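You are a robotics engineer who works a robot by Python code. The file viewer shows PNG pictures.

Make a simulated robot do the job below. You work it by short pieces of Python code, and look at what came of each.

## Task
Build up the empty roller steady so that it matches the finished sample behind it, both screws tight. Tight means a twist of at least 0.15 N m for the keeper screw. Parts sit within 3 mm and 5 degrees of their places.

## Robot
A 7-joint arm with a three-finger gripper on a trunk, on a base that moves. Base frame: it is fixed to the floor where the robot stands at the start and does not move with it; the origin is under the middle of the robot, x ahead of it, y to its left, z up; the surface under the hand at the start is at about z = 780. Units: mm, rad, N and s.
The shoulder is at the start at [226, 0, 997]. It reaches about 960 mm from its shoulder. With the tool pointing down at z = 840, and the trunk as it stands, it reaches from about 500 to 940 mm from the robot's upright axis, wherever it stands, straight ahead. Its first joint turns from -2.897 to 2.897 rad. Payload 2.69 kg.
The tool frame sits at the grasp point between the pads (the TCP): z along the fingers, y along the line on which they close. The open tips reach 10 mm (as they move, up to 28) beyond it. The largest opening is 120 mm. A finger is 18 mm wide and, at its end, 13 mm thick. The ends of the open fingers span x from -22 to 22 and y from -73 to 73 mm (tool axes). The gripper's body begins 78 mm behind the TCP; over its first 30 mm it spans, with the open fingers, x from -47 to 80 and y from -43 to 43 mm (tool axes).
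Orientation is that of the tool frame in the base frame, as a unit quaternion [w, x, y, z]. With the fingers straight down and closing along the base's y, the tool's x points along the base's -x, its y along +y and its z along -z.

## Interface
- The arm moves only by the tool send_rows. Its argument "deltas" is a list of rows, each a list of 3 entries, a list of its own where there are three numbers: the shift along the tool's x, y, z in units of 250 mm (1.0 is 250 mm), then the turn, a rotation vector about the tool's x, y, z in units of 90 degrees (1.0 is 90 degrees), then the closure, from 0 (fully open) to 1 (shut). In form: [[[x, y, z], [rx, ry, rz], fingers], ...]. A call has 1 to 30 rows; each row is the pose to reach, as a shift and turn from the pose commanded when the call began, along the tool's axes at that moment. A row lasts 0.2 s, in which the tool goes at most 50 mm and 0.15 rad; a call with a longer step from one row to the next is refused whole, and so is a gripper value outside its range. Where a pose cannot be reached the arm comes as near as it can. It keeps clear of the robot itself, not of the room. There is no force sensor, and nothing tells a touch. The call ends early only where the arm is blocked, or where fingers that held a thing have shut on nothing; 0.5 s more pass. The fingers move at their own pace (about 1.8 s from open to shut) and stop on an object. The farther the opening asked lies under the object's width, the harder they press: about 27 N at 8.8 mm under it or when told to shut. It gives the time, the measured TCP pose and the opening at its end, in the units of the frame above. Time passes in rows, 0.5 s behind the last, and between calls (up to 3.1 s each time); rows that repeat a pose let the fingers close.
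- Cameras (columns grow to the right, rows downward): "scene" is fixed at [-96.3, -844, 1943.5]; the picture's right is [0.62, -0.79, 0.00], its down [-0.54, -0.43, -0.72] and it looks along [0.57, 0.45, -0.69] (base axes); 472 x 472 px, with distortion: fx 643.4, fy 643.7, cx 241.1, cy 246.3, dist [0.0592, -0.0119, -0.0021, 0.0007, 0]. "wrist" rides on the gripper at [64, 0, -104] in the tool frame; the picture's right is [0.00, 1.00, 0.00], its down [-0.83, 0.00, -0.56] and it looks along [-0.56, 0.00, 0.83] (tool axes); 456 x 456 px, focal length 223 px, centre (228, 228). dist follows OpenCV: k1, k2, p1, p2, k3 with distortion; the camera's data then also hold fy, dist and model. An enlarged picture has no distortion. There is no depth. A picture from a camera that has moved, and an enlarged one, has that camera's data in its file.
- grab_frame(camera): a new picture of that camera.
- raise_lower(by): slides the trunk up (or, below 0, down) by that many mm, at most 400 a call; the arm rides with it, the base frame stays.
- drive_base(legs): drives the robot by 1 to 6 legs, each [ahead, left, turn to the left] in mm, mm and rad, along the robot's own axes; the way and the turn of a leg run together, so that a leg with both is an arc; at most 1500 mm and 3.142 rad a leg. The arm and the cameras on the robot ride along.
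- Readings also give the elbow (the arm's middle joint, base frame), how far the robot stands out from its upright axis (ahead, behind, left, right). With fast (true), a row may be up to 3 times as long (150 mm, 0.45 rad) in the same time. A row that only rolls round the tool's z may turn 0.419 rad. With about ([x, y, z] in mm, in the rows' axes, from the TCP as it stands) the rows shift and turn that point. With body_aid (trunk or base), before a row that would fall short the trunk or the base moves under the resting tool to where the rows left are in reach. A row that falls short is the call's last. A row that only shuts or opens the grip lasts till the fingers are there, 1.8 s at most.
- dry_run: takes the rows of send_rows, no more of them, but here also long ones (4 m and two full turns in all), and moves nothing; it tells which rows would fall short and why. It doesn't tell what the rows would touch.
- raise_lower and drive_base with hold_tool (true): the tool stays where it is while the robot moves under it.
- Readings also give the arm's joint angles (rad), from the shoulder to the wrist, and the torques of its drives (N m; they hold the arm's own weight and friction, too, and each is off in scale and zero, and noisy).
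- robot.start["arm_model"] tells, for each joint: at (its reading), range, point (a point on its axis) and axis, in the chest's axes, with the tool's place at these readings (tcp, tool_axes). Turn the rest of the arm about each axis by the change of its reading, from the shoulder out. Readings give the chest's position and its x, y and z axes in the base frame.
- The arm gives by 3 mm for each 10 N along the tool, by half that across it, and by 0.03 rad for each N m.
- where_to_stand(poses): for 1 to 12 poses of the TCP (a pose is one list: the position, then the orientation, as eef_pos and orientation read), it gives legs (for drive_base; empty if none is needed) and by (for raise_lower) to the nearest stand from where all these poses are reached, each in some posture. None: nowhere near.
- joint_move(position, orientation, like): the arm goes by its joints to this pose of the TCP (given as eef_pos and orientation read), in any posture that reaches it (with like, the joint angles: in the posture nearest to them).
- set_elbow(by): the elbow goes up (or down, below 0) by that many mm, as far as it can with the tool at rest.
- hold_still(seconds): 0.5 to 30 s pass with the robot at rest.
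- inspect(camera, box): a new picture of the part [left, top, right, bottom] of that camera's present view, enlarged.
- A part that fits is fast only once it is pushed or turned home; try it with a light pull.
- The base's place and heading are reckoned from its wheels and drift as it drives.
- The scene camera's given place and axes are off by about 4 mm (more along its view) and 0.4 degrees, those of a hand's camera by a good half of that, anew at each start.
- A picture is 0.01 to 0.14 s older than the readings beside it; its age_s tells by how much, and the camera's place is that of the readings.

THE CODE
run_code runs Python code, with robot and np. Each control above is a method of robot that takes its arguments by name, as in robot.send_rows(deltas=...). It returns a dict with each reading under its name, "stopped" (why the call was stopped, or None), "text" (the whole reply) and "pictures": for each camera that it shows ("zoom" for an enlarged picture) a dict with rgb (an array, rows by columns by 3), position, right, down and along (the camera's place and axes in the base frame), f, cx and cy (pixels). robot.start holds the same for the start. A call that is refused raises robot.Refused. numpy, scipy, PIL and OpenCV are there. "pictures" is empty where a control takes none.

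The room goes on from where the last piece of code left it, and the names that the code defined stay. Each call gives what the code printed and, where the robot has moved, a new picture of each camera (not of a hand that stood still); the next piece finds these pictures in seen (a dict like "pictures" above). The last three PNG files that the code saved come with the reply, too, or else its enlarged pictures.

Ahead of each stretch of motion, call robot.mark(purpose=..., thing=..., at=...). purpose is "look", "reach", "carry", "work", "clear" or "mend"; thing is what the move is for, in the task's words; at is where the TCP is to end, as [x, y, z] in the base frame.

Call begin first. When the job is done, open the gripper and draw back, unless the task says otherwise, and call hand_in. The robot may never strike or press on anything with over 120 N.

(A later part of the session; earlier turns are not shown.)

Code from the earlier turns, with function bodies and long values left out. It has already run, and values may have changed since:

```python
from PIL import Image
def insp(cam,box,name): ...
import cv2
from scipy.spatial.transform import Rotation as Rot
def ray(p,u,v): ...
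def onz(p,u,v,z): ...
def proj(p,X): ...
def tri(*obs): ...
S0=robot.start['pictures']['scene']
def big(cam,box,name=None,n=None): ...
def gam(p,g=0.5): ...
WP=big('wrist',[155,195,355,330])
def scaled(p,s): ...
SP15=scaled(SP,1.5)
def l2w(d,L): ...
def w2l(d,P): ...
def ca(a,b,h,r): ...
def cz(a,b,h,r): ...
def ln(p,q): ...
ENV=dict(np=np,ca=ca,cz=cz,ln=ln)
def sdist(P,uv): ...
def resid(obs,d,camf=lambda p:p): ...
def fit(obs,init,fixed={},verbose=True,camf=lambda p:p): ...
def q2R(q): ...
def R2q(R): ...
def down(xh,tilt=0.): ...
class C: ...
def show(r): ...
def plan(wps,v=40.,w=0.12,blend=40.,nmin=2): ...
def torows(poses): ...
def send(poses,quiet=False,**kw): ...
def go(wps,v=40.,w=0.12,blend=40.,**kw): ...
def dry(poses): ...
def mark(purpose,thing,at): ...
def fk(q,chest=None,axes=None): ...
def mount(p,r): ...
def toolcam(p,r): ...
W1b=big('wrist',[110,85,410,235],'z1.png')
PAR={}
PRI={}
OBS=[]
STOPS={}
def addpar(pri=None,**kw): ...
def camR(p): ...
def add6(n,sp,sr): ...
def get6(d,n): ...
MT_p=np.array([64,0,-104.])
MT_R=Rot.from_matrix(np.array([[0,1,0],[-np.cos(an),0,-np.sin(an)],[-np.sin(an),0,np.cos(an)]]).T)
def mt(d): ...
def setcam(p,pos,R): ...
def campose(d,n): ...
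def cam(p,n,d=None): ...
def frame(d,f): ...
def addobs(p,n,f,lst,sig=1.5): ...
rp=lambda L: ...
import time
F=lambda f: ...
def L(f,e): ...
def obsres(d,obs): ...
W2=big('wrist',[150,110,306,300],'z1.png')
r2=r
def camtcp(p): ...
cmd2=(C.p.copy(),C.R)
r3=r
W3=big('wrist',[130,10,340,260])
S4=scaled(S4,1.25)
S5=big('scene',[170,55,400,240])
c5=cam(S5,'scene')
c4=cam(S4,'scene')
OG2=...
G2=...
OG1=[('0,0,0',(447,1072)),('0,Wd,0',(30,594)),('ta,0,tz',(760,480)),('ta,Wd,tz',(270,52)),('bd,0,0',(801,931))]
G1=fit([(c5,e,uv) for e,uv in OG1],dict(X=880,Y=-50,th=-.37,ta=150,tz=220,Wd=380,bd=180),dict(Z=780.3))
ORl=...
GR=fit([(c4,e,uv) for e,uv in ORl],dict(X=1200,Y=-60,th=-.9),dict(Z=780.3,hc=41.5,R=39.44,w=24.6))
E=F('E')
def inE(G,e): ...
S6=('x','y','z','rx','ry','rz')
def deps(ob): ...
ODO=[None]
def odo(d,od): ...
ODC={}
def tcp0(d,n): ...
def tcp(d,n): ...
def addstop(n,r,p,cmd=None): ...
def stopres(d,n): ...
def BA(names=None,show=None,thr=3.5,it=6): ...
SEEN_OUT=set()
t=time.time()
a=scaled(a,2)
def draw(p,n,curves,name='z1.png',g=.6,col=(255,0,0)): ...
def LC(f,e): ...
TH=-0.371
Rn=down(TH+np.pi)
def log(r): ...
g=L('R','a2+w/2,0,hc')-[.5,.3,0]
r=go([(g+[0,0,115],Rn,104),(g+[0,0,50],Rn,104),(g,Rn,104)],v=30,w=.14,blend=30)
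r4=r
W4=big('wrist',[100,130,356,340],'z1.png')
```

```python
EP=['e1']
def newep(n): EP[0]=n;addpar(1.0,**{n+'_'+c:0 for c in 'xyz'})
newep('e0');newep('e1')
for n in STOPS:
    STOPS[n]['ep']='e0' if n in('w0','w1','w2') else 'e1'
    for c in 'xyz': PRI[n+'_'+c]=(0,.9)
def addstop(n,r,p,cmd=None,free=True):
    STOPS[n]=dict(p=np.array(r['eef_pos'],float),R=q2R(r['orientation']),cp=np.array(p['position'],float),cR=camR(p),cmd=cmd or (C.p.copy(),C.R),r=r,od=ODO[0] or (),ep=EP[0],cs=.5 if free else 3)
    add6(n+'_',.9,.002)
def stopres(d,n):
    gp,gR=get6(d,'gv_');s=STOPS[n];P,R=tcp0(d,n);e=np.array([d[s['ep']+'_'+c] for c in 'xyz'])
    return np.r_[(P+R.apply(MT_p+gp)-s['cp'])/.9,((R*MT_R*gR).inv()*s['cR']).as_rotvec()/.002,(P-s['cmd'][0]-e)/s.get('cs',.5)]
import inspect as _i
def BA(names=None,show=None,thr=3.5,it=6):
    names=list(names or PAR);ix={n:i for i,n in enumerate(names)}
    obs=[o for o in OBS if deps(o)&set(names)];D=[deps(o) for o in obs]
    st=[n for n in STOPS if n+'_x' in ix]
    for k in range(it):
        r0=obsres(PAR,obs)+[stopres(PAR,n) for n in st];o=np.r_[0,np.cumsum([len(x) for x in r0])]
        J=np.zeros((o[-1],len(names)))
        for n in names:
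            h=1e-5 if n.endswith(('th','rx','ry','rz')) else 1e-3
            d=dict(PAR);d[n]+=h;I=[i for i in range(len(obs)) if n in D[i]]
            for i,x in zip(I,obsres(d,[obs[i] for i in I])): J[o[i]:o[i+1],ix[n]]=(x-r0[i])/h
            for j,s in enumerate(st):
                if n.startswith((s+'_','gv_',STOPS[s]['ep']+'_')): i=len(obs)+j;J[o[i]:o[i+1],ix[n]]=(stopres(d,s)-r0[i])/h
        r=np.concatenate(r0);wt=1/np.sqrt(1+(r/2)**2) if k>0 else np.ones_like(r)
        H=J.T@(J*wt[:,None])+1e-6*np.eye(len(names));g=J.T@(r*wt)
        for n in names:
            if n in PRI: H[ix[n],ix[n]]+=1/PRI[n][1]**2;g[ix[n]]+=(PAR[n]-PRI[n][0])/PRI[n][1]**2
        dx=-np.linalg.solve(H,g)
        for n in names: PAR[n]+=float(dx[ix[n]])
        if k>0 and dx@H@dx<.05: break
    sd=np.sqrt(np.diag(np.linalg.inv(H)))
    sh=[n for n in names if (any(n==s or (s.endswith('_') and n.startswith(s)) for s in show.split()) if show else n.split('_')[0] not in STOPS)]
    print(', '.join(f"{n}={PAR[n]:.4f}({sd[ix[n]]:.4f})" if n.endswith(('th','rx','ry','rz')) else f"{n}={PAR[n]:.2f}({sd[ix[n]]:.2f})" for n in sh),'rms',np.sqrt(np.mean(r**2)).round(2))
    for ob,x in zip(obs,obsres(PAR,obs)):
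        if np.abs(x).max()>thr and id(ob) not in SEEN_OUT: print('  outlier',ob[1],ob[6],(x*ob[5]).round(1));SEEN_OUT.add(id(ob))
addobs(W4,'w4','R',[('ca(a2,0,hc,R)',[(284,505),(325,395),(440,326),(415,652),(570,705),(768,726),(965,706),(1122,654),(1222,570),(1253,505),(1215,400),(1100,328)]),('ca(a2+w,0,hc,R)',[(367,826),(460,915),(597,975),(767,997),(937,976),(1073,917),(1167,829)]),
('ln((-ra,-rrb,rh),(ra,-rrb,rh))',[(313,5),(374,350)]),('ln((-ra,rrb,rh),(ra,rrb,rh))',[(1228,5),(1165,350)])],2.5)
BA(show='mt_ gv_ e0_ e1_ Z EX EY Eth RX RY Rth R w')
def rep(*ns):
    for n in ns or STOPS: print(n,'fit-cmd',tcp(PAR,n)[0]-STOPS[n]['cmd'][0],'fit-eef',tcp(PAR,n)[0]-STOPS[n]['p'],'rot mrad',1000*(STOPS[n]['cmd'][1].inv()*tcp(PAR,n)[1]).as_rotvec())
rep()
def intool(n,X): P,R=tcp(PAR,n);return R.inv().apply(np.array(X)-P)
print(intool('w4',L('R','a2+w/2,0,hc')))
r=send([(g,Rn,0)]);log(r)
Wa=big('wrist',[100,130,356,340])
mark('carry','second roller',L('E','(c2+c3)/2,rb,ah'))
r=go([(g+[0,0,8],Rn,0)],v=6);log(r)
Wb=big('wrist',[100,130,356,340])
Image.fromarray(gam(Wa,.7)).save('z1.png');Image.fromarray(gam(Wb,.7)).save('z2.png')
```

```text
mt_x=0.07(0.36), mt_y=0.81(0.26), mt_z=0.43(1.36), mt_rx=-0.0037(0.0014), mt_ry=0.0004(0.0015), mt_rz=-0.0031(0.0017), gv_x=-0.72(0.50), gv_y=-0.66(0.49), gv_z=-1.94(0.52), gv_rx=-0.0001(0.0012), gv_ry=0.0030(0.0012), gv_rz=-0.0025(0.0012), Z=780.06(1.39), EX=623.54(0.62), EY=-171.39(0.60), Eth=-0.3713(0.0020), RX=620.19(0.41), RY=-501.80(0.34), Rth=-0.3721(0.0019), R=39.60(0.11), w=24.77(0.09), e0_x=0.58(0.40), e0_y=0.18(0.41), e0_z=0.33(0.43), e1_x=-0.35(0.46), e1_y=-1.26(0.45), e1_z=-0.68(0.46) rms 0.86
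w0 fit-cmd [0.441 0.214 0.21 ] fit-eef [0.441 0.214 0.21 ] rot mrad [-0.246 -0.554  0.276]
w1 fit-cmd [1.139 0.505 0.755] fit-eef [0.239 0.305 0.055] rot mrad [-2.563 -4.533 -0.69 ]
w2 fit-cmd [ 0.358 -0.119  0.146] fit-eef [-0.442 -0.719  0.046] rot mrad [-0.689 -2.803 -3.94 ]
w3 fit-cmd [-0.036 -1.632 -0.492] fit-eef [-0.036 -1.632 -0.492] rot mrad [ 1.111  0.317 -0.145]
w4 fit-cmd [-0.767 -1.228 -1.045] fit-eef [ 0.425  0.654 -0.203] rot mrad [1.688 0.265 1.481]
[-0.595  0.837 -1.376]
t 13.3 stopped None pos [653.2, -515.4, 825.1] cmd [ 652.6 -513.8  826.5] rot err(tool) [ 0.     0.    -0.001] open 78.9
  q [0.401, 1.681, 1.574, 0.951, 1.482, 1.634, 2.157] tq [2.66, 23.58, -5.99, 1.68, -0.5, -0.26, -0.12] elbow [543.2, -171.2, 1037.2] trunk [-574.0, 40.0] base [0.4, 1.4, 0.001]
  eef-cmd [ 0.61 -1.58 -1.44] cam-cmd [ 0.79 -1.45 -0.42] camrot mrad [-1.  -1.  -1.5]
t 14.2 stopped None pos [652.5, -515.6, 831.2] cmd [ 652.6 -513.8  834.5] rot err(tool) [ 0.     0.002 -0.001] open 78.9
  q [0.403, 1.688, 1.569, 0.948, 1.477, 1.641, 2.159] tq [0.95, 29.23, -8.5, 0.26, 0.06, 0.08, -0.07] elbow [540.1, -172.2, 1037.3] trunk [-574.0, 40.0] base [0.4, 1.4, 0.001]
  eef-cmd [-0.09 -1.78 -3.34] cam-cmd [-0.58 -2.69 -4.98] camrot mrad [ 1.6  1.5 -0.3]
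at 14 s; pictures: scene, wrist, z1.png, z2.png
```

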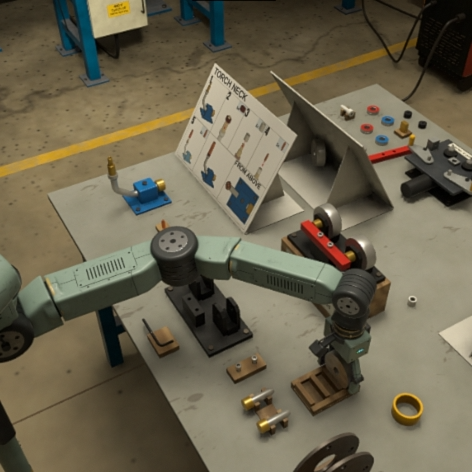

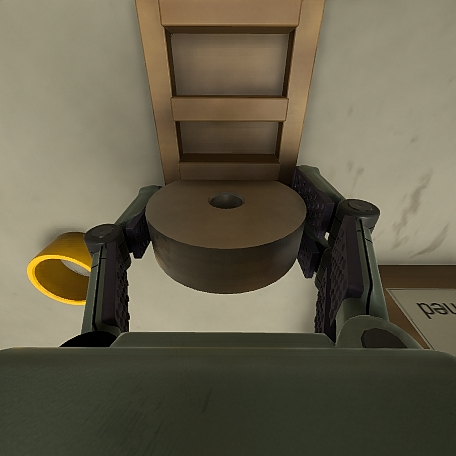

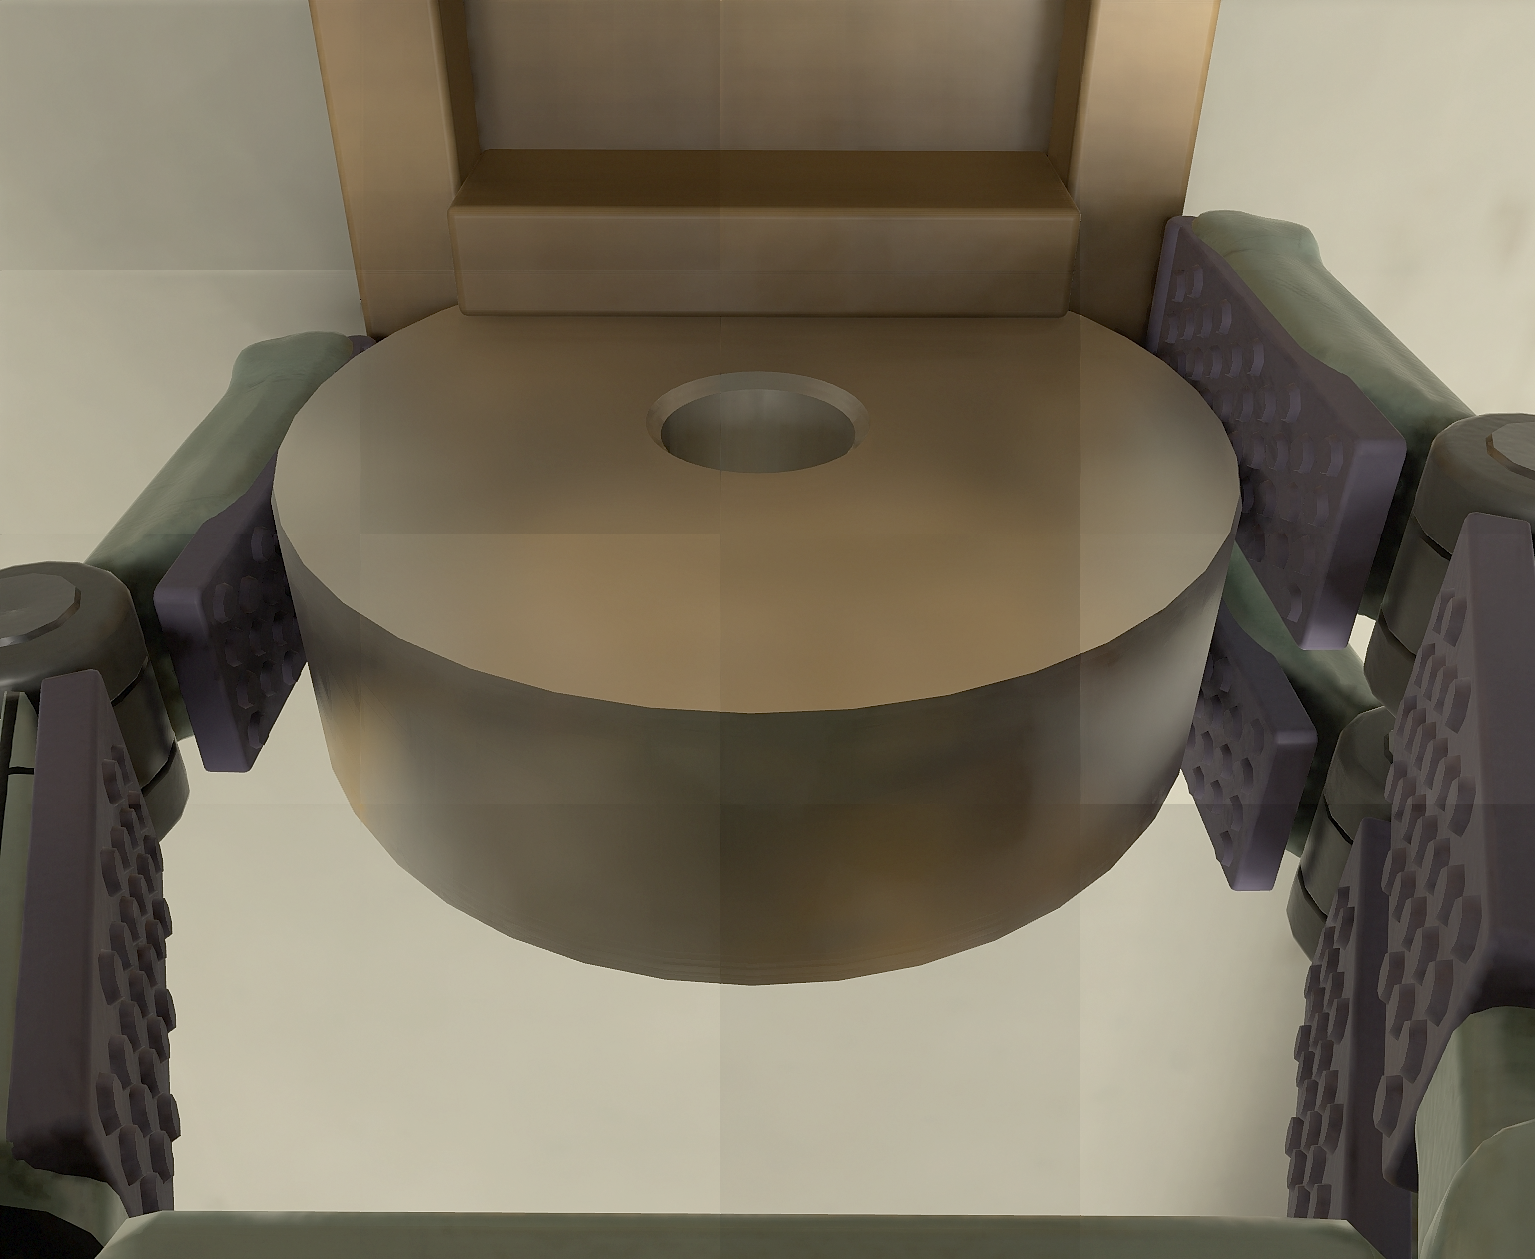

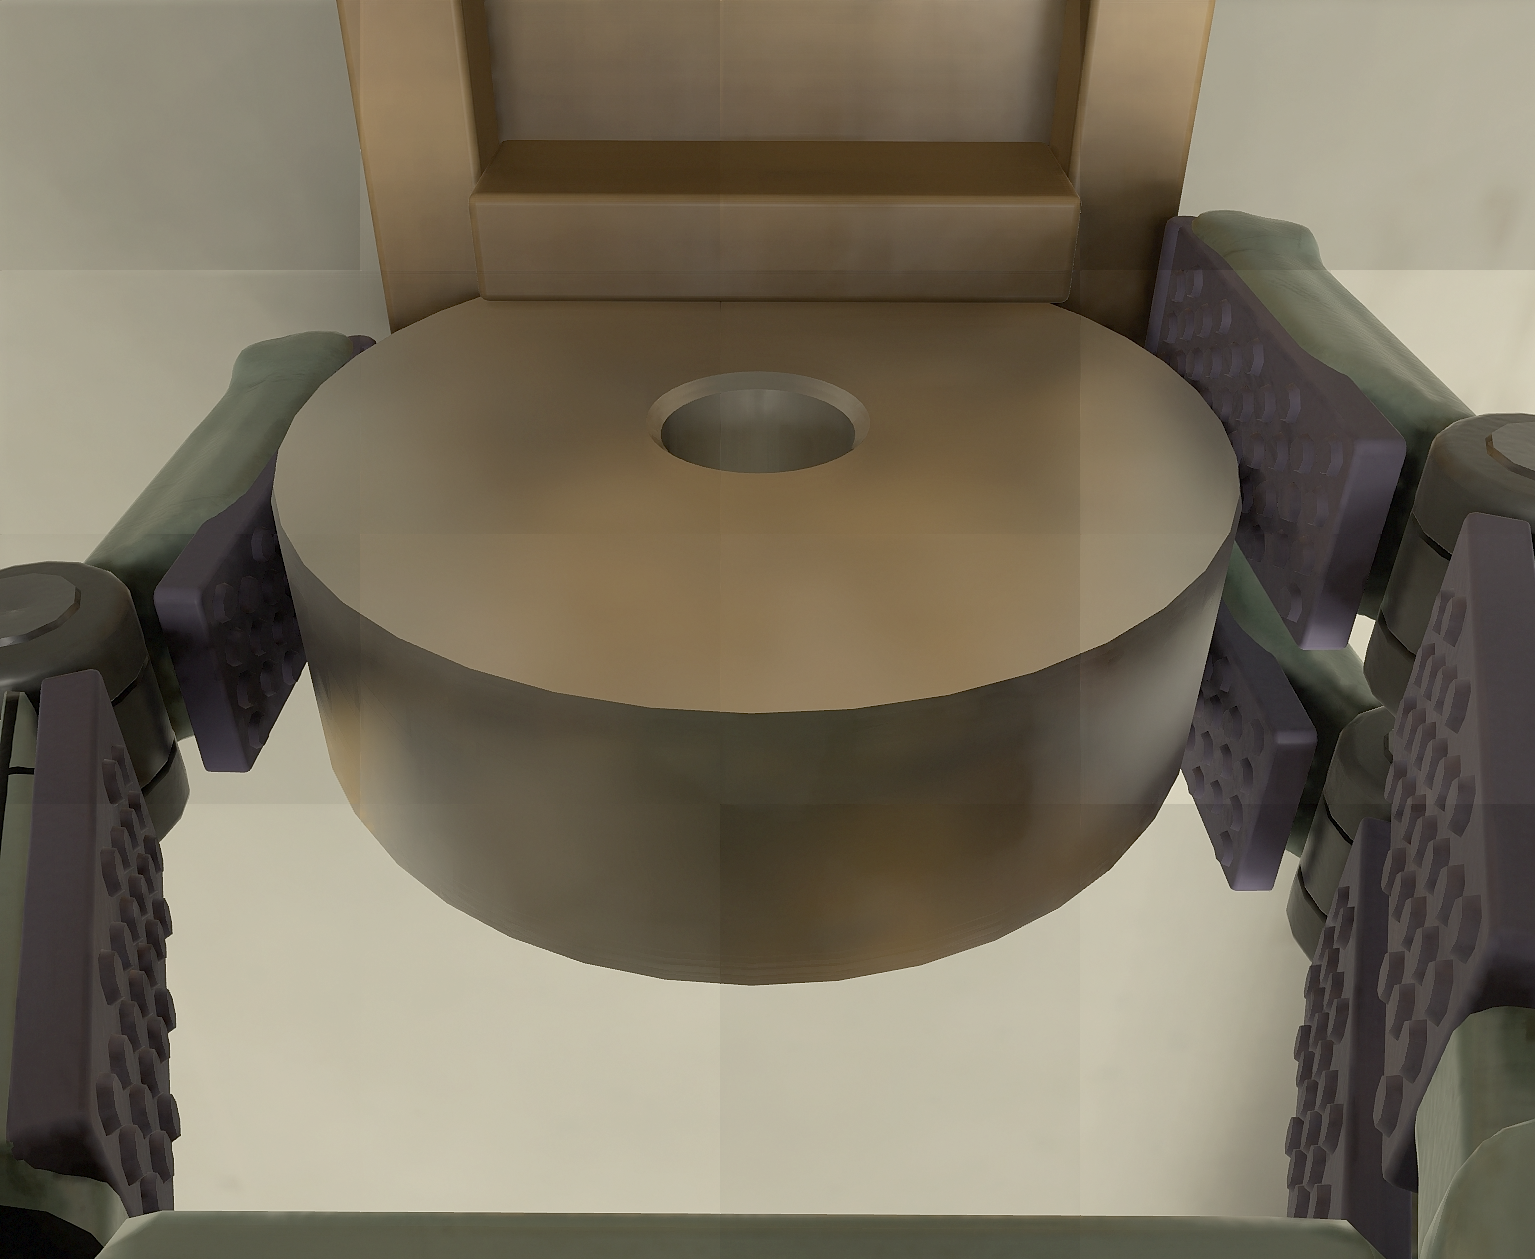

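```python
def shift(A,B,box):
    l,t,rr,b=box;a=cv2.cvtColor(np.array(A['rgb'],np.uint8),cv2.COLOR_RGB2GRAY);bb=cv2.cvtColor(np.array(B['rgb'],np.uint8),cv2.COLOR_RGB2GRAY)
    m=cv2.matchTemplate(bb,a[t:b,l:rr],cv2.TM_CCOEFF_NORMED);_,v,_,p=cv2.minMaxLoc(m);return p[0]-l,p[1]-t,round(v,2)
r=go([(g+[0,0,45],Rn,0)],v=16);log(r)
Wc=big('wrist',[100,130,356,340]);s=shift(Wb,Wc,(630,355,890,490));print(s)
if abs(s[0])<2 and abs(s[1])<2:
    hov=L('E','(c2+c3)/2,rb,ch+R+12')+[0.4,1.3,3.5]
    r=go([(L('E','115,-120,110'),Rn,0),(L('E','85,30,145'),Rn,0),(hov+[0,0,4],Rn,0),(hov,Rn,0)],v=18,blend=40);log(r)
    r5=r;W5=big('wrist',[100,20,356,300]);addstop('w5',r5,W5,free=False);Image.fromarray(gam(W5,.5)).save('z1.png')
```

```text
t 15.6 stopped None pos [653.8, -515.5, 870.8] cmd [ 652.6 -513.8  871.5] rot err(tool) [ 0.002  0.002 -0.001] open 78.9
  q [0.419, 1.74, 1.545, 0.906, 1.452, 1.695, 2.18] tq [0.16, 28.82, -7.4, 0.0, 0.01, 0.16, -0.07] elbow [537.8, -175.6, 1057.8] trunk [-574.0, 40.0] base [0.4, 1.4, 0.001]
  eef-cmd [ 1.21 -1.68 -0.74] cam-cmd [ 1.57 -0.39 -0.42] camrot mrad [ 1.1  2.2 -0.5]
(0, 0, 0.66)
t 21.2 stopped None pos [662.0, -119.9, 919.5] cmd [ 662.5 -118.7  920.7] rot err(tool) [ 0.002 -0.    -0.001] open 78.9
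  q [-0.716, 1.813, 1.326, 1.887, 1.262, 1.721, 2.29] tq [0.79, 17.81, -10.31, -2.03, 0.02, 0.0, -0.1] elbow [511.4, 201.0, 1090.6] trunk [-574.0, 40.0] base [0.4, 1.4, 0.001]
  eef-cmd [-0.55 -1.22 -1.16] cam-cmd [ 1.03 -0.51 -0.41] camrot mrad [0.1 0.1 1. ]
at 21 s; pictures: scene, wrist, z1.png
```

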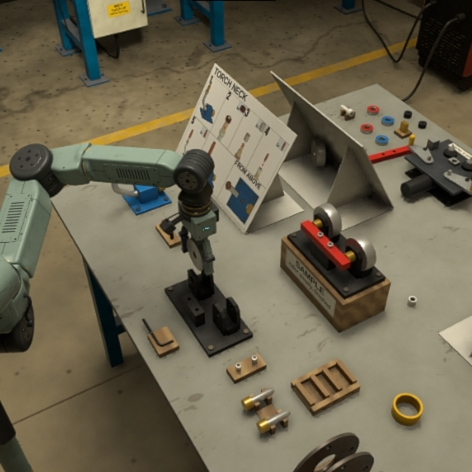

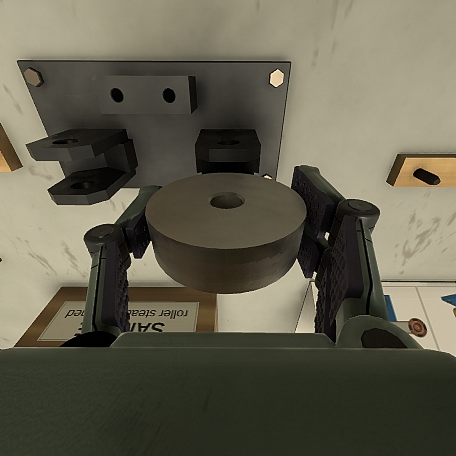

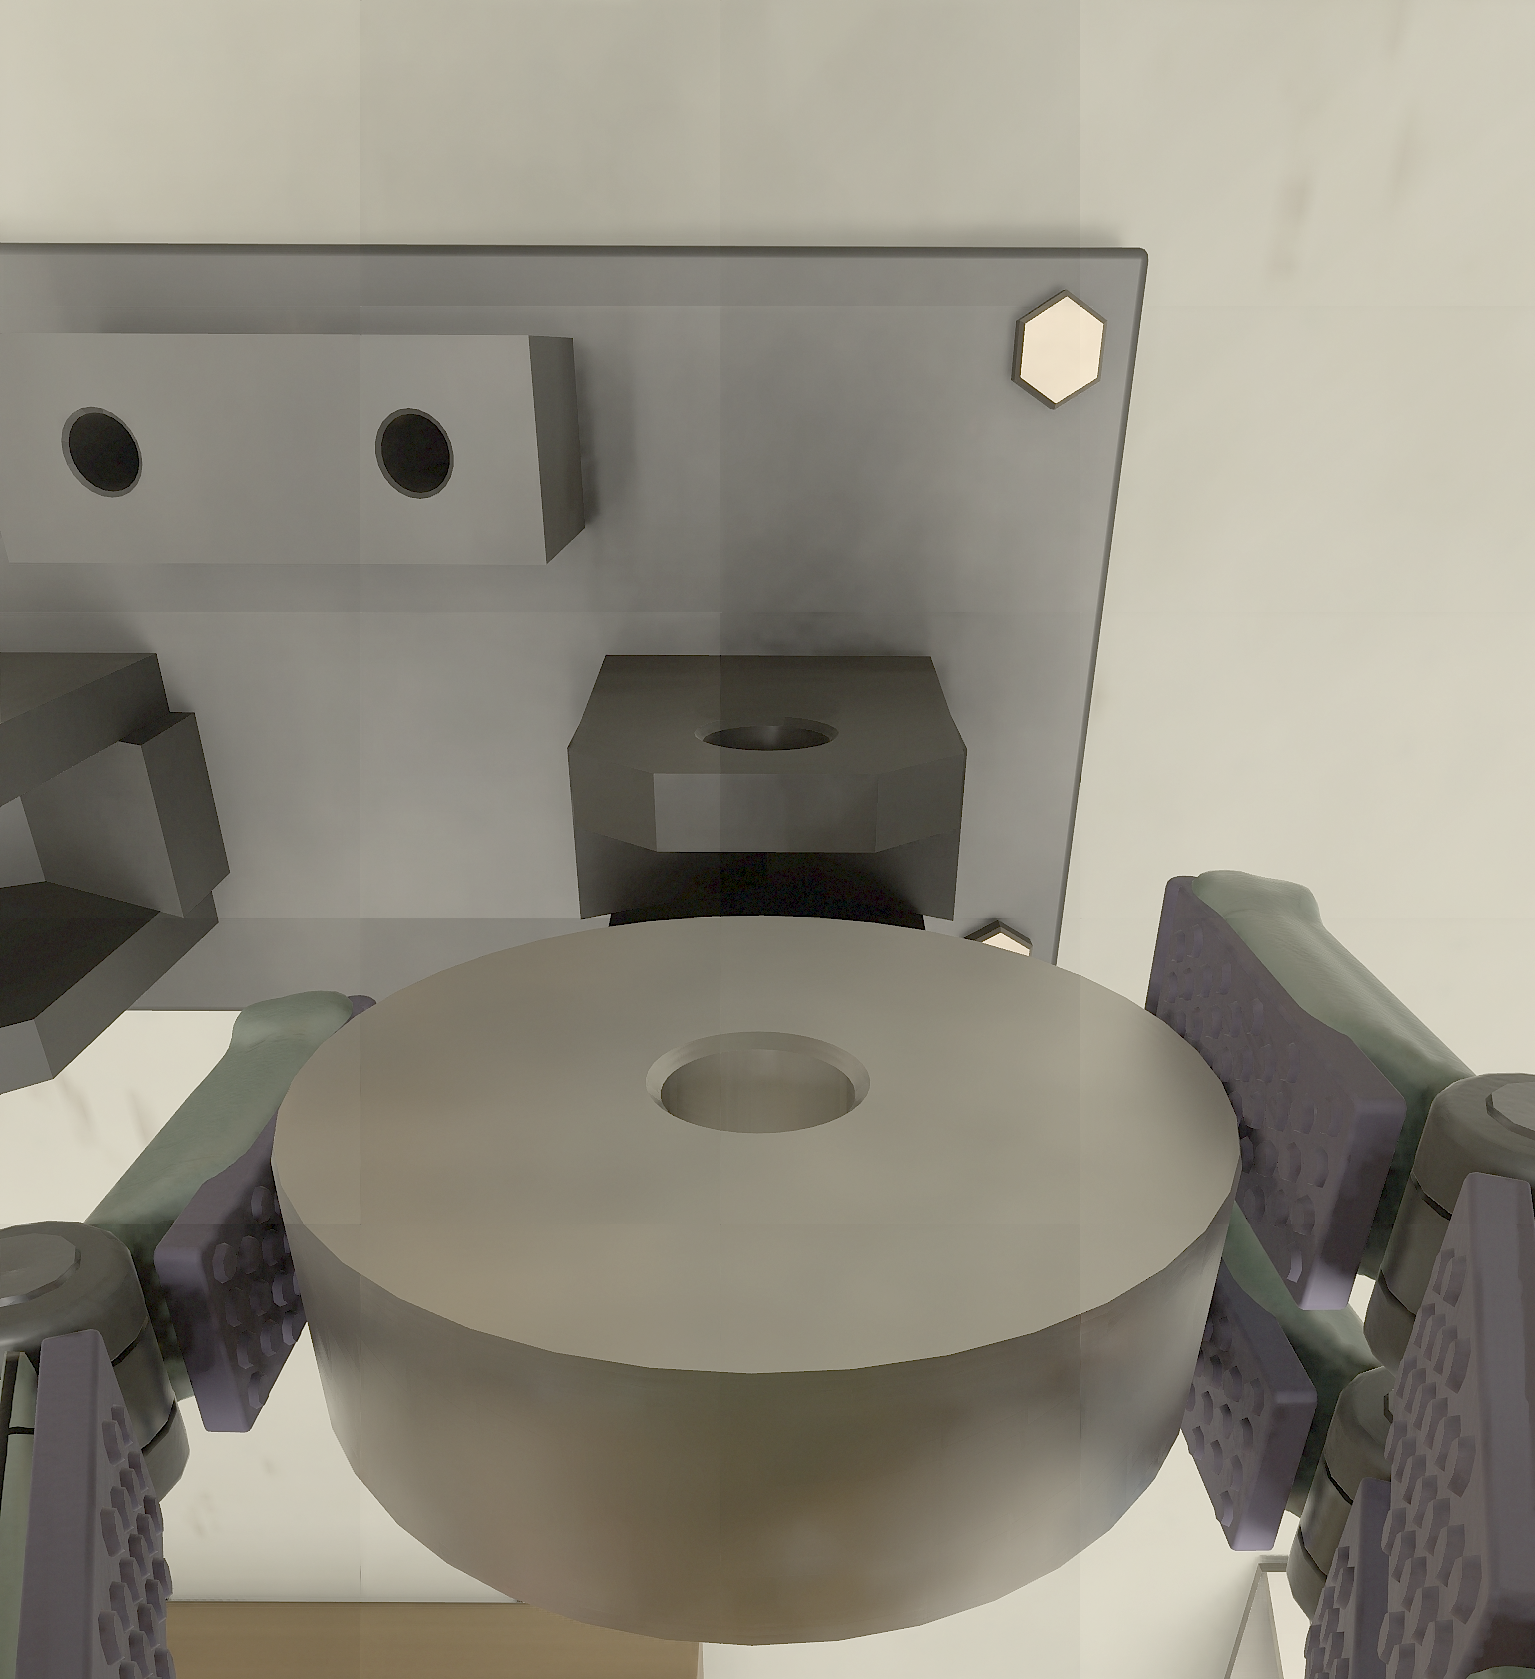

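```python
def xf(P,x,y,z,rx=0,ry=0,rz=0): return Rot.from_rotvec([rx,ry,rz]).apply(np.array(P,float))+[x,y,z]
ENV['xf']=xf
STOPS['w5']['cs']=.7
addobs(W5,'w5','E',[('-pa,pb,ph',(1149,250)),('-ba,bb,bh',(1061,350)),('ka,sb,k1',(415,454)),('ka,-sb,k1',(102,453)),('ka-qw,qb,k1',(528,335)),('ka+qw,qb,k1',(547,564)),('ka-qw,qb,ph',(573,338)),('ka+qw,qb,ph',(585,527)),('ka+qw,-qb,k1',(9,561)),
('c1,rb-cw,ph',(606,655)),('c1,rb+cw,ph',(931,656)),('c1,rb-cw,cs',(568,748)),('c1,rb+cw,cs',(967,750)),('c1,rb-ct,ch',(654,773)),('c2,rb-ct,ch',(657,852)),('c1,rb+ct,ch',(878,774)),('c2,rb+ct,ch',(875,852)),('c1,-rb+cw,ph',(157,653)),('c4,-rb+cw,ph',(218,922)),('c4,-rb+cw,cs',(53,1079)),('c3,-rb+cw,cs',(34,1019)),('ln((pa,-pb,ph),(pa,pb,ph))',[(200,1010)]),('ln((-pa,pb,ph),(pa,pb,ph))',[(1058,955)])])
addpar(h1x=0,h1y=0,h1z=0);addpar(.01,h1ry=0,h1rz=0)
addobs(W5,'tool',None,[('xf(ca(w/2,0,0,R),h1x,h1y,h1z,0,h1ry,h1rz)',[(272,1158),(292,1080),(380,999),(490,948),(620,924),(760,915),(900,925),(1060,965),(1170,1030),(1237,1115),(1232,1202),(1114,1298),(950,1355),(752,1373),(553,1351),(398,1298),(300,1222)]),
('xf(ca(-w/2,0,0,R),h1x,h1y,h1z,0,h1ry,h1rz)',[(355,1473),(447,1563),(584,1623),(752,1645),(920,1625),(1060,1568),(1154,1481)])],2)
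W5l=big('wrist',[0,45,150,215]);
BA(show='mt_ Z EX EY Eth R w c1 c2 c3 c4 h1x h1y h1z h1ry h1rz ka sb k1');rep('w5')
def steady_curves(f='E'):
    cs=[LC(f,'[(-pa,-pb,ph),(pa,-pb,ph),(pa,pb,ph),(-pa,pb,ph),(-pa,-pb,ph)]'),LC(f,'[(ka-qw,-qb,k1),(ka+qw,-qb,k1),(ka+qw,qb,k1),(ka-qw,qb,k1),(ka-qw,-qb,k1)]')]
    for s in('rb','-rb'):
        for c in('c1','c2','c3','c4'): cs.append(LC(f,f'[({c},{s}-cw,ph),({c},{s}-cw,cs),({c},{s}-ct,ch),({c},{s}+ct,ch),({c},{s}+cw,cs),({c},{s}+cw,ph)]'))
        for c in('c1','c3'): cs.append(LC(f,f'ca({c},{s},ah,9)'))
    return cs
draw(W5l,'w5',steady_curves(),g=.45)
def held(n,v): P,R=tcp(PAR,n);return w2l(F('E'),P+R.apply(v))
hv=[PAR['h1x'],PAR['h1y'],PAR['h1z']]
print('roller centre in E',held('w5',hv),'target',(PAR['c2']+PAR['c3'])/2,PAR['rb'],PAR['ah'])
print(held('w5',xf([[0,0,39.6],[0,39.6,0],[0,-39.6,0]],*hv,0,PAR['h1ry'],PAR['h1rz'])))
```

```text
mt_x=-0.33(0.33), mt_y=0.88(0.23), mt_z=0.44(1.36), mt_rx=-0.0025(0.0012), mt_ry=0.0002(0.0013), mt_rz=-0.0050(0.0014), Z=779.77(1.37), ka=-34.71(0.12), k1=55.45(0.28), sb=18.98(0.12), c1=-4.82(0.12), c2=3.99(0.15), c3=30.71(0.16), c4=39.59(0.15), EX=623.33(0.44), EY=-170.93(0.41), Eth=-0.3691(0.0014), R=39.62(0.10), w=24.78(0.08), h1x=-0.29(0.30), h1y=-0.03(0.14), h1z=-0.82(1.38), h1ry=-0.0002(0.0022), h1rz=0.0030(0.0027) rms 0.99
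  outlier w5 c1,rb-cw,ph [11.4 -0.7]
  outlier w5 c1,rb+cw,ph [-9.  -0.5]
  outlier w5 c1,-rb+cw,ph [-8.8 -0.4]
  outlier w5 c4,-rb+cw,ph [-6.3 -1.1]
w5 fit-cmd [ 0.172 -1.485 -1.111] fit-eef [ 0.717 -0.264  0.047] rot mrad [ 3.253  1.174 -0.091]
roller centre in E [[ 18.711  61.532 140.597]] target 17.349803212221858 61.892936057512934 65.63765637068052
[[ 18.673  61.404 100.997]
 [ 18.904 101.132 140.468]
 [ 18.517  21.933 140.726]]
at 21 s; pictures: z1.png
```

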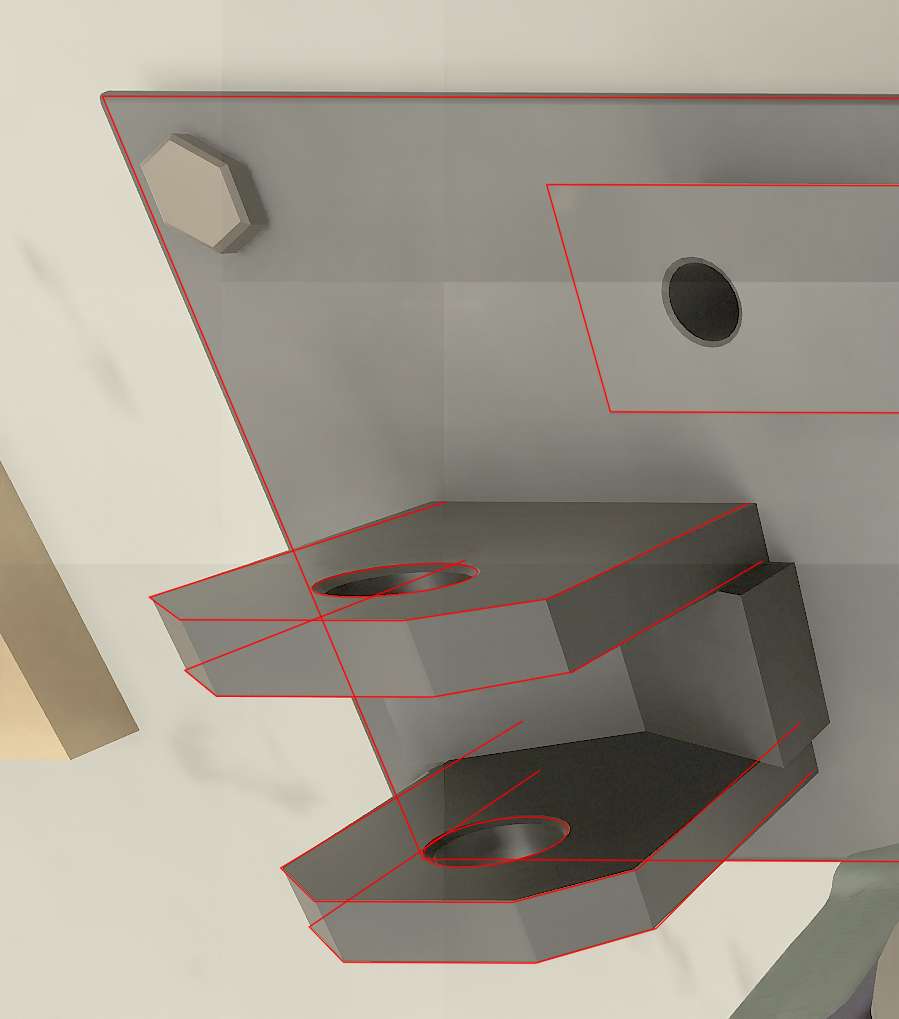

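```python
addpar(cb=25.8)
for i,o in enumerate(OBS):
    e=o[6]
    if e.endswith(('cw,ph','cw,wh+ph')):
        e=e.replace('cw','cb');OBS[i]=(o[0],o[1],o[2],compile(e,e,'eval'),o[4],o[5],e)
addobs(W5l,'w5','E',[('-pa,-pb,ph',(100,93)),('-ba,-bb,bh',(192,193)),('c1,-rb-cw,cs',(150,597)),('c1,-rb+cw,cs',(547,599)),('c2,-rb+cw,cs',(572,672)),('c1,-rb+ct,ch',(406,620)),('c2,-rb+ct,ch',(436,697)),('c3,-rb+ct,ch',(514,902)),('c4,-rb+ct,ch',(537,963)),('c3,-rb-cw,cs',(281,867)),('c4,-rb-ct,ch',(344,962))])
BA(show='mt_ Z EX EY Eth R w c1 c2 c3 c4 h1x h1y h1z h1ry h1rz ka sb k1');rep('w5')
hv=[PAR['h1x'],PAR['h1y'],PAR['h1z']];hc_=held('w5',hv)[0];print(hc_)
def dE(v): return Rot.from_euler('z',PAR['Eth']).apply(np.array(v,float))
d=np.array([(PAR['c2']+PAR['c3'])/2,PAR['rb'],PAR['ah']])-hc_;print(d)
seat=C.p+dE(d)
mark('carry','second roller',seat)
r=go([(seat+[0,0,68],Rn,0),(seat+[0,0,52],Rn,0)],v=6,blend=3);log(r)
r6=r;W6=big('wrist',[150,40,306,260]);addstop('w6',r6,W6,free=False);draw(W6,'w6',steady_curves(),g=.5)
```

```text
mt_x=-0.27(0.33), mt_y=0.73(0.22), mt_z=0.48(1.36), mt_rx=-0.0027(0.0012), mt_ry=0.0010(0.0012), mt_rz=-0.0045(0.0013), Z=779.63(1.37), ka=-34.65(0.11), k1=55.51(0.27), sb=18.97(0.12), c1=-4.75(0.10), c2=4.13(0.12), c3=30.79(0.14), c4=39.66(0.14), EX=623.38(0.44), EY=-170.82(0.40), Eth=-0.3695(0.0013), R=39.63(0.10), w=24.79(0.08), h1x=-0.28(0.30), h1y=-0.07(0.14), h1z=-0.74(1.38), h1ry=-0.0004(0.0022), h1rz=0.0030(0.0027) rms 0.8
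w5 fit-cmd [ 0.176 -1.529 -0.964] fit-eef [ 0.722 -0.308  0.194] rot mrad [ 1.904  0.572 -0.371]
[ 18.691  61.335 140.811]
[ -1.232   0.484 -75.194]
t 22.9 stopped None pos [661.8, -118.2, 896.7] cmd [ 661.6 -117.8  897.5] rot err(tool) [ 0.002 -0.    -0.001] open 78.9
  q [-0.724, 1.784, 1.361, 1.916, 1.299, 1.691, 2.283] tq [0.66, 17.21, -10.67, -1.36, 0.09, 0.04, -0.08] elbow [510.7, 207.5, 1078.7] trunk [-574.0, 40.0] base [0.4, 1.4, 0.001]
  eef-cmd [ 0.23 -0.42 -0.76] cam-cmd [ 1.24  1.11 -1.44] camrot mrad [ 1.   0.1 -0.1]
at 23 s; pictures: scene, wrist, z1.png
```

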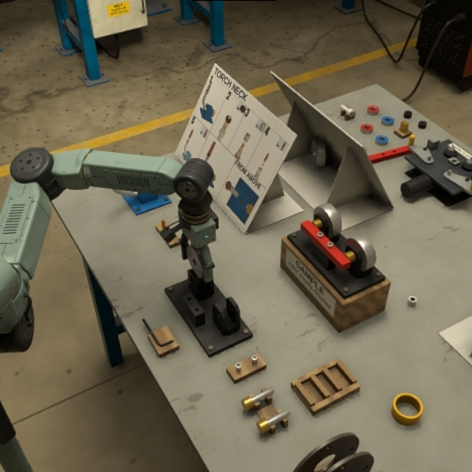

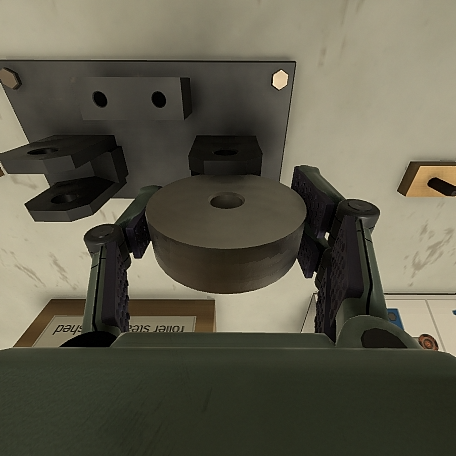

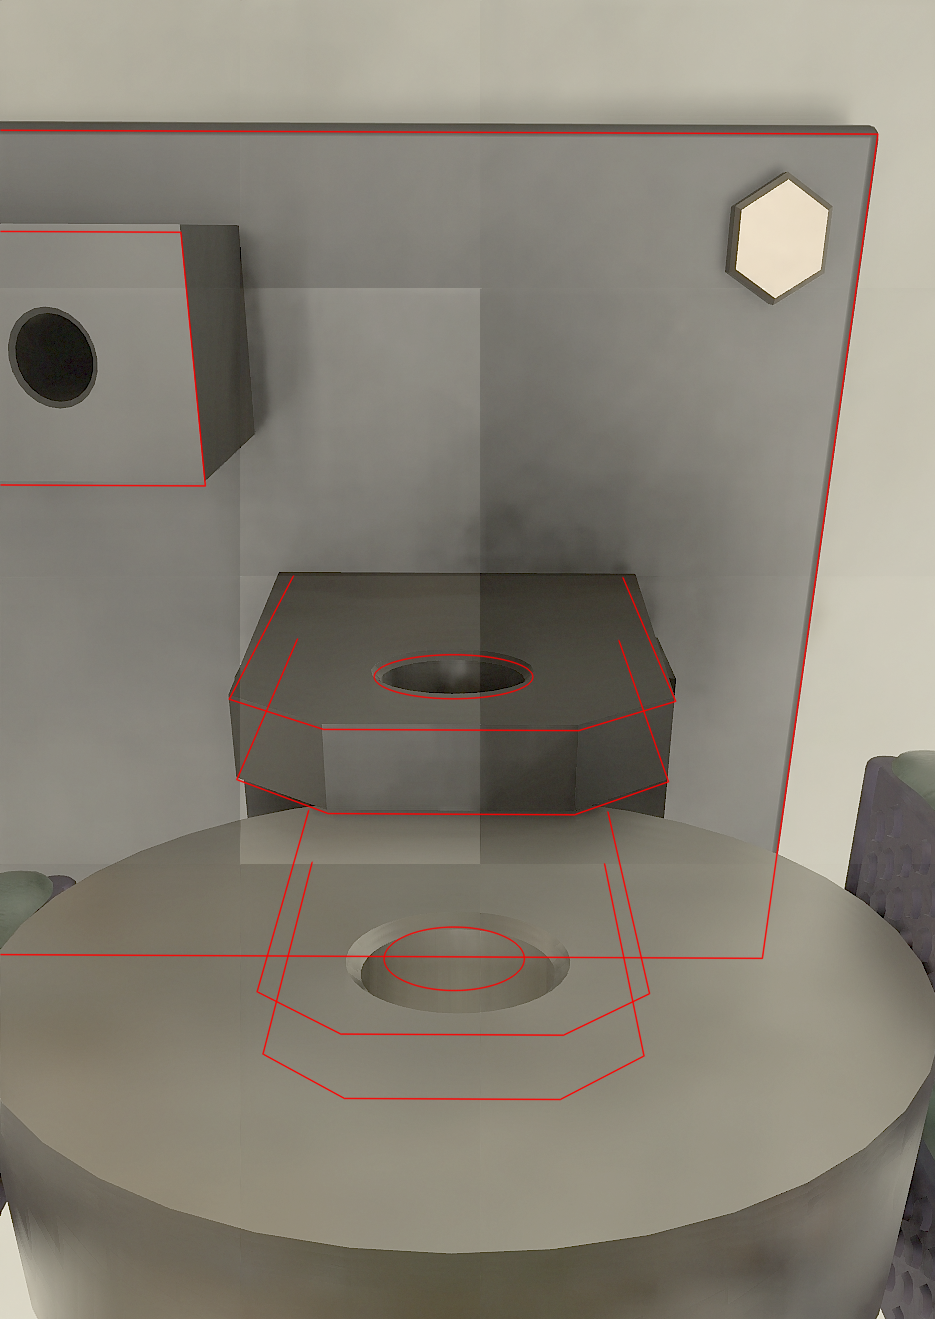

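```python
r=go([(seat+[0,0,-0.7],Rn,0)],v=10);log(r)
mark('clear','second roller',seat+[0,0,85])
r=send([(C.p,Rn,100)]);log(r)
r7=r;W7=big('wrist',[110,60,346,300]);addstop('w7',r7,W7)
draw(W7,'w7',steady_curves(),g=.5)
addpar(u1=3,u2=13,u3=32,u4=42,uw=14.5,uh=27)
addobs(W1b,'w1','P',[('u1,-pn-uw,uh',(1550,188)),('u2,-pn-uw,uh',(1485,187)),('u3,-pn-uw,uh',(1347,187)),('u4,-pn-uw,uh',(1282,186)),('u1,-pn+uw,uh',(1487,387)),('u2,-pn+uw,uh',(1426,387)),('u3,-pn+uw,uh',(1301,386)),('u4,-pn+uw,uh',(1240,386)),('u1,-pn-uw,0',(1468,165)),('u4,-pn-uw,0',(1228,164))],2)
addobs(SP15,'scene','P',[('u1,-pn-uw,uh',(464,838)),('u2,-pn-uw,uh',(499,820)),('u1,-pn-uw,0',(461,897)),('u4,-pn-uw,uh',(611,759)),('u3,-pn-uw,uh',(577,778)),('u1,pn-uw,uh',(322,634)),('u2,pn-uw,uh',(357,617))],2)
BA(show='u1 u2 u3 u4 uw uh pz hr hl sr sl pn d2 PX PY Pth')
```

```text
t 25.1 stopped None pos [662.2, -118.5, 844.7] cmd [ 661.6 -117.8  844.8] rot err(tool) [ 0.002 -0.    -0.001] open 78.9
  q [-0.73, 1.719, 1.45, 1.962, 1.389, 1.623, 2.269] tq [-0.24, 17.35, -10.34, -0.67, 0.02, 0.26, -0.08] elbow [512.8, 210.8, 1052.8] trunk [-574.0, 40.0] base [0.4, 1.4, 0.001]
  eef-cmd [ 0.63 -0.72 -0.06] cam-cmd [ 0.66  0.29 -2.26] camrot mrad [1.3 0.5 1.5]
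t 25.9 stopped None pos [662.3, -118.3, 844.9] cmd [ 661.6 -117.8  844.8] rot err(tool) [ 0.002 -0.    -0.001] open 99.7
  q [-0.73, 1.717, 1.452, 1.96, 1.389, 1.623, 2.269] tq [0.76, 14.79, -7.36, 0.01, 0.01, 0.01, -0.11] elbow [514.1, 211.2, 1052.9] trunk [-574.0, 40.0] base [0.4, 1.4, 0.001]
  eef-cmd [ 0.73 -0.52  0.14] cam-cmd [ 0.7   0.39 -2.14] camrot mrad [1.4 0.1 1.2]
PX=475.30(0.39), PY=-434.90(0.35), Pth=-0.3672(0.0024), pn=29.86(0.07), pz=25.45(0.27), hr=11.90(0.08), hl=16.91(0.14), sr=7.65(0.28), sl=53.97(0.19), d2=0.02(0.18), u1=3.66(0.19), u2=13.14(0.22), u3=33.42(0.24), u4=42.94(0.22), uw=14.20(0.09), uh=25.66(0.31) rms 0.79
at 26 s; pictures: scene, wrist, z1.png
```

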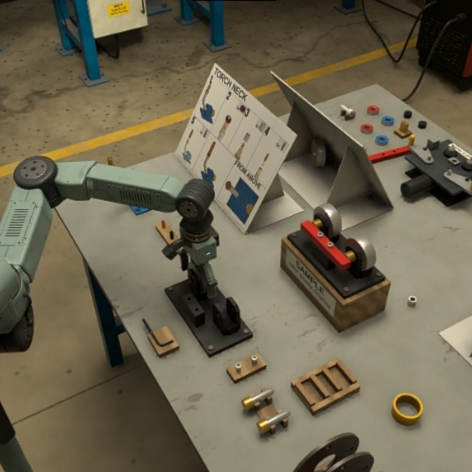

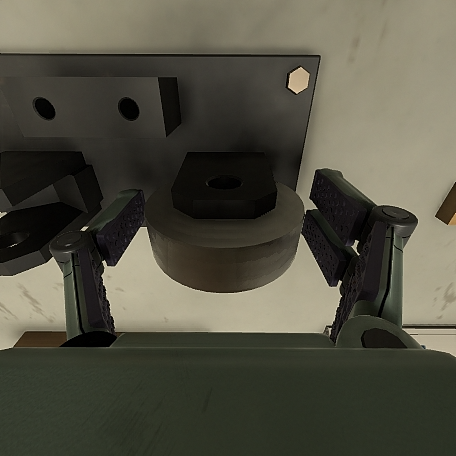

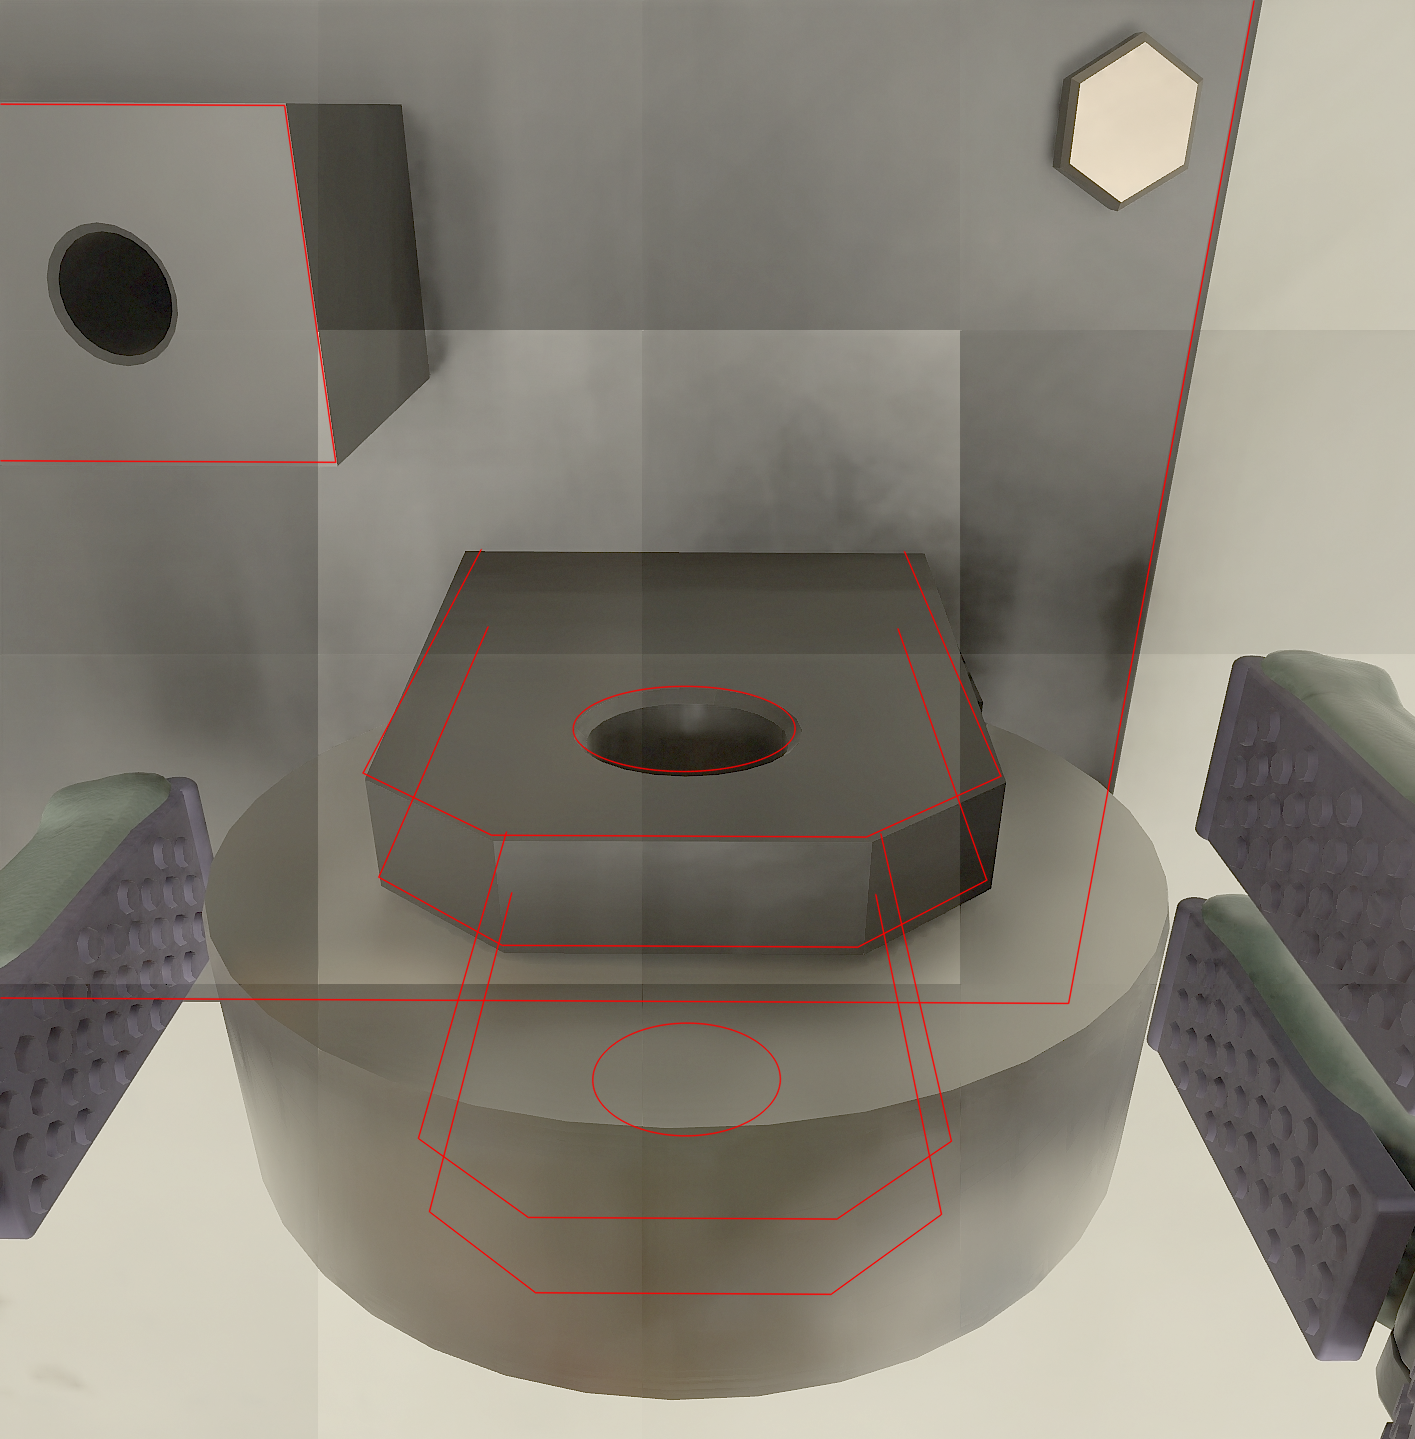

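```python
addobs(W7,'w7','E',[('-ba,bb,bh',(1134,123)),('ka,sb,k1',(113,295)),('ka-qw,qb,k1',(286,104)),('ka+qw,qb,k1',(338,465)),('ka-qw,qb,ph',(402,105)),('ka+qw,qb,ph',(429,378)),
('c1,rb-cb,ph',(465,552)),('c1,rb+cb,ph',(925,554)),('c1,rb-cw,cs',(365,780)),('c1,rb+cw,cs',(1006,783)),('c2,rb-cw,cs',(381,885)),('c2,rb+cw,cs',(991,888)),('c1,rb-ct,ch',(494,840)),('c1,rb+ct,ch',(873,842)),('c2,rb+ct,ch',(864,954))])
addpar(l1a=17.4,l1b=61.8,l1h=65)
addobs(W7,'w7','E',[('ca(l1a-w/2,l1b,l1h,R)',[(204,912),(245,801),(330,735),(330,1053),(485,1106),(682,1128),(880,1109),(1040,1056),(1168,912),(1130,810)]),('ca(l1a+w/2,l1b,l1h,R)',[(283,1224),(372,1315),(505,1375),(672,1399),(838,1382),(983,1325),(1078,1240)])],2)
BA(show='mt_ l1a l1b l1h ah rb c1 c2 c3 e1_');rep('w7')
def eo(): return np.array([PAR[EP[0]+'_'+c] for c in 'xyz'])
Rp=down(PAR['Pth']+np.pi)
gp=L('P','2.3-22,pn,pz+8')-eo()
mark('reach','first pin',gp)
r=go([(C.p+[0,0,85],None,100),(gp+[0,0,110],Rp,42),(gp+[0,0,30],Rp,42),(gp,Rp,42)],v=36,blend=35);log(r)
r8=r;W8=big('wrist',[150,140,306,330]);addstop('w8',r8,W8)
def pin_curves(s): return [LC('P',f'ca(0,{s},pz,hr)'),LC('P',f'ca(-hl,{s},pz,hr)'),LC('P',f'ca(sl,{s},pz,tr)')]
draw(W8,'w8',pin_curves('pn'),g=.6)
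```

```text
mt_x=-0.30(0.32), mt_y=0.66(0.20), mt_z=0.58(1.36), mt_rx=-0.0027(0.0010), mt_ry=0.0016(0.0011), mt_rz=-0.0050(0.0012), c1=-4.75(0.10), c2=4.18(0.11), c3=30.80(0.14), rb=61.83(0.08), ah=65.59(0.32), e1_x=0.06(0.37), e1_y=-0.96(0.37), e1_z=-0.63(0.39), l1a=17.30(0.21), l1b=61.77(0.11), l1h=64.67(0.33) rms 0.8
  outlier w7 ca(l1a-w/2,l1b,l1h,R) [ 2.9 -2.4 -8.6  1.5  0.9 -1.1 -1.7 -2.1  1.3  1.9]
w7 fit-cmd [ 0.494 -0.721 -0.687] fit-eef [-0.235 -0.203 -0.823] rot mrad [ 1.503 -0.677 -1.52 ]
t 29.8 stopped None pos [467.8, -398.5, 814.5] cmd [ 467.5 -399.   813.8] rot err(tool) [ 0.002 -0.002 -0.001] open 42.9
  q [0.052, 1.813, 1.6, 1.927, 1.353, 1.459, 1.545] tq [0.43, 15.17, -7.82, -0.09, 0.08, -0.12, -0.16] elbow [575.3, -54.8, 1083.3] trunk [-574.0, 40.0] base [0.4, 1.4, 0.001]
  eef-cmd [0.31 0.5  0.72] cam-cmd [ 2.38 -0.23  1.  ] camrot mrad [ 2.1 -2.  -1.9]
at 30 s; pictures: scene, wrist, z1.png
```

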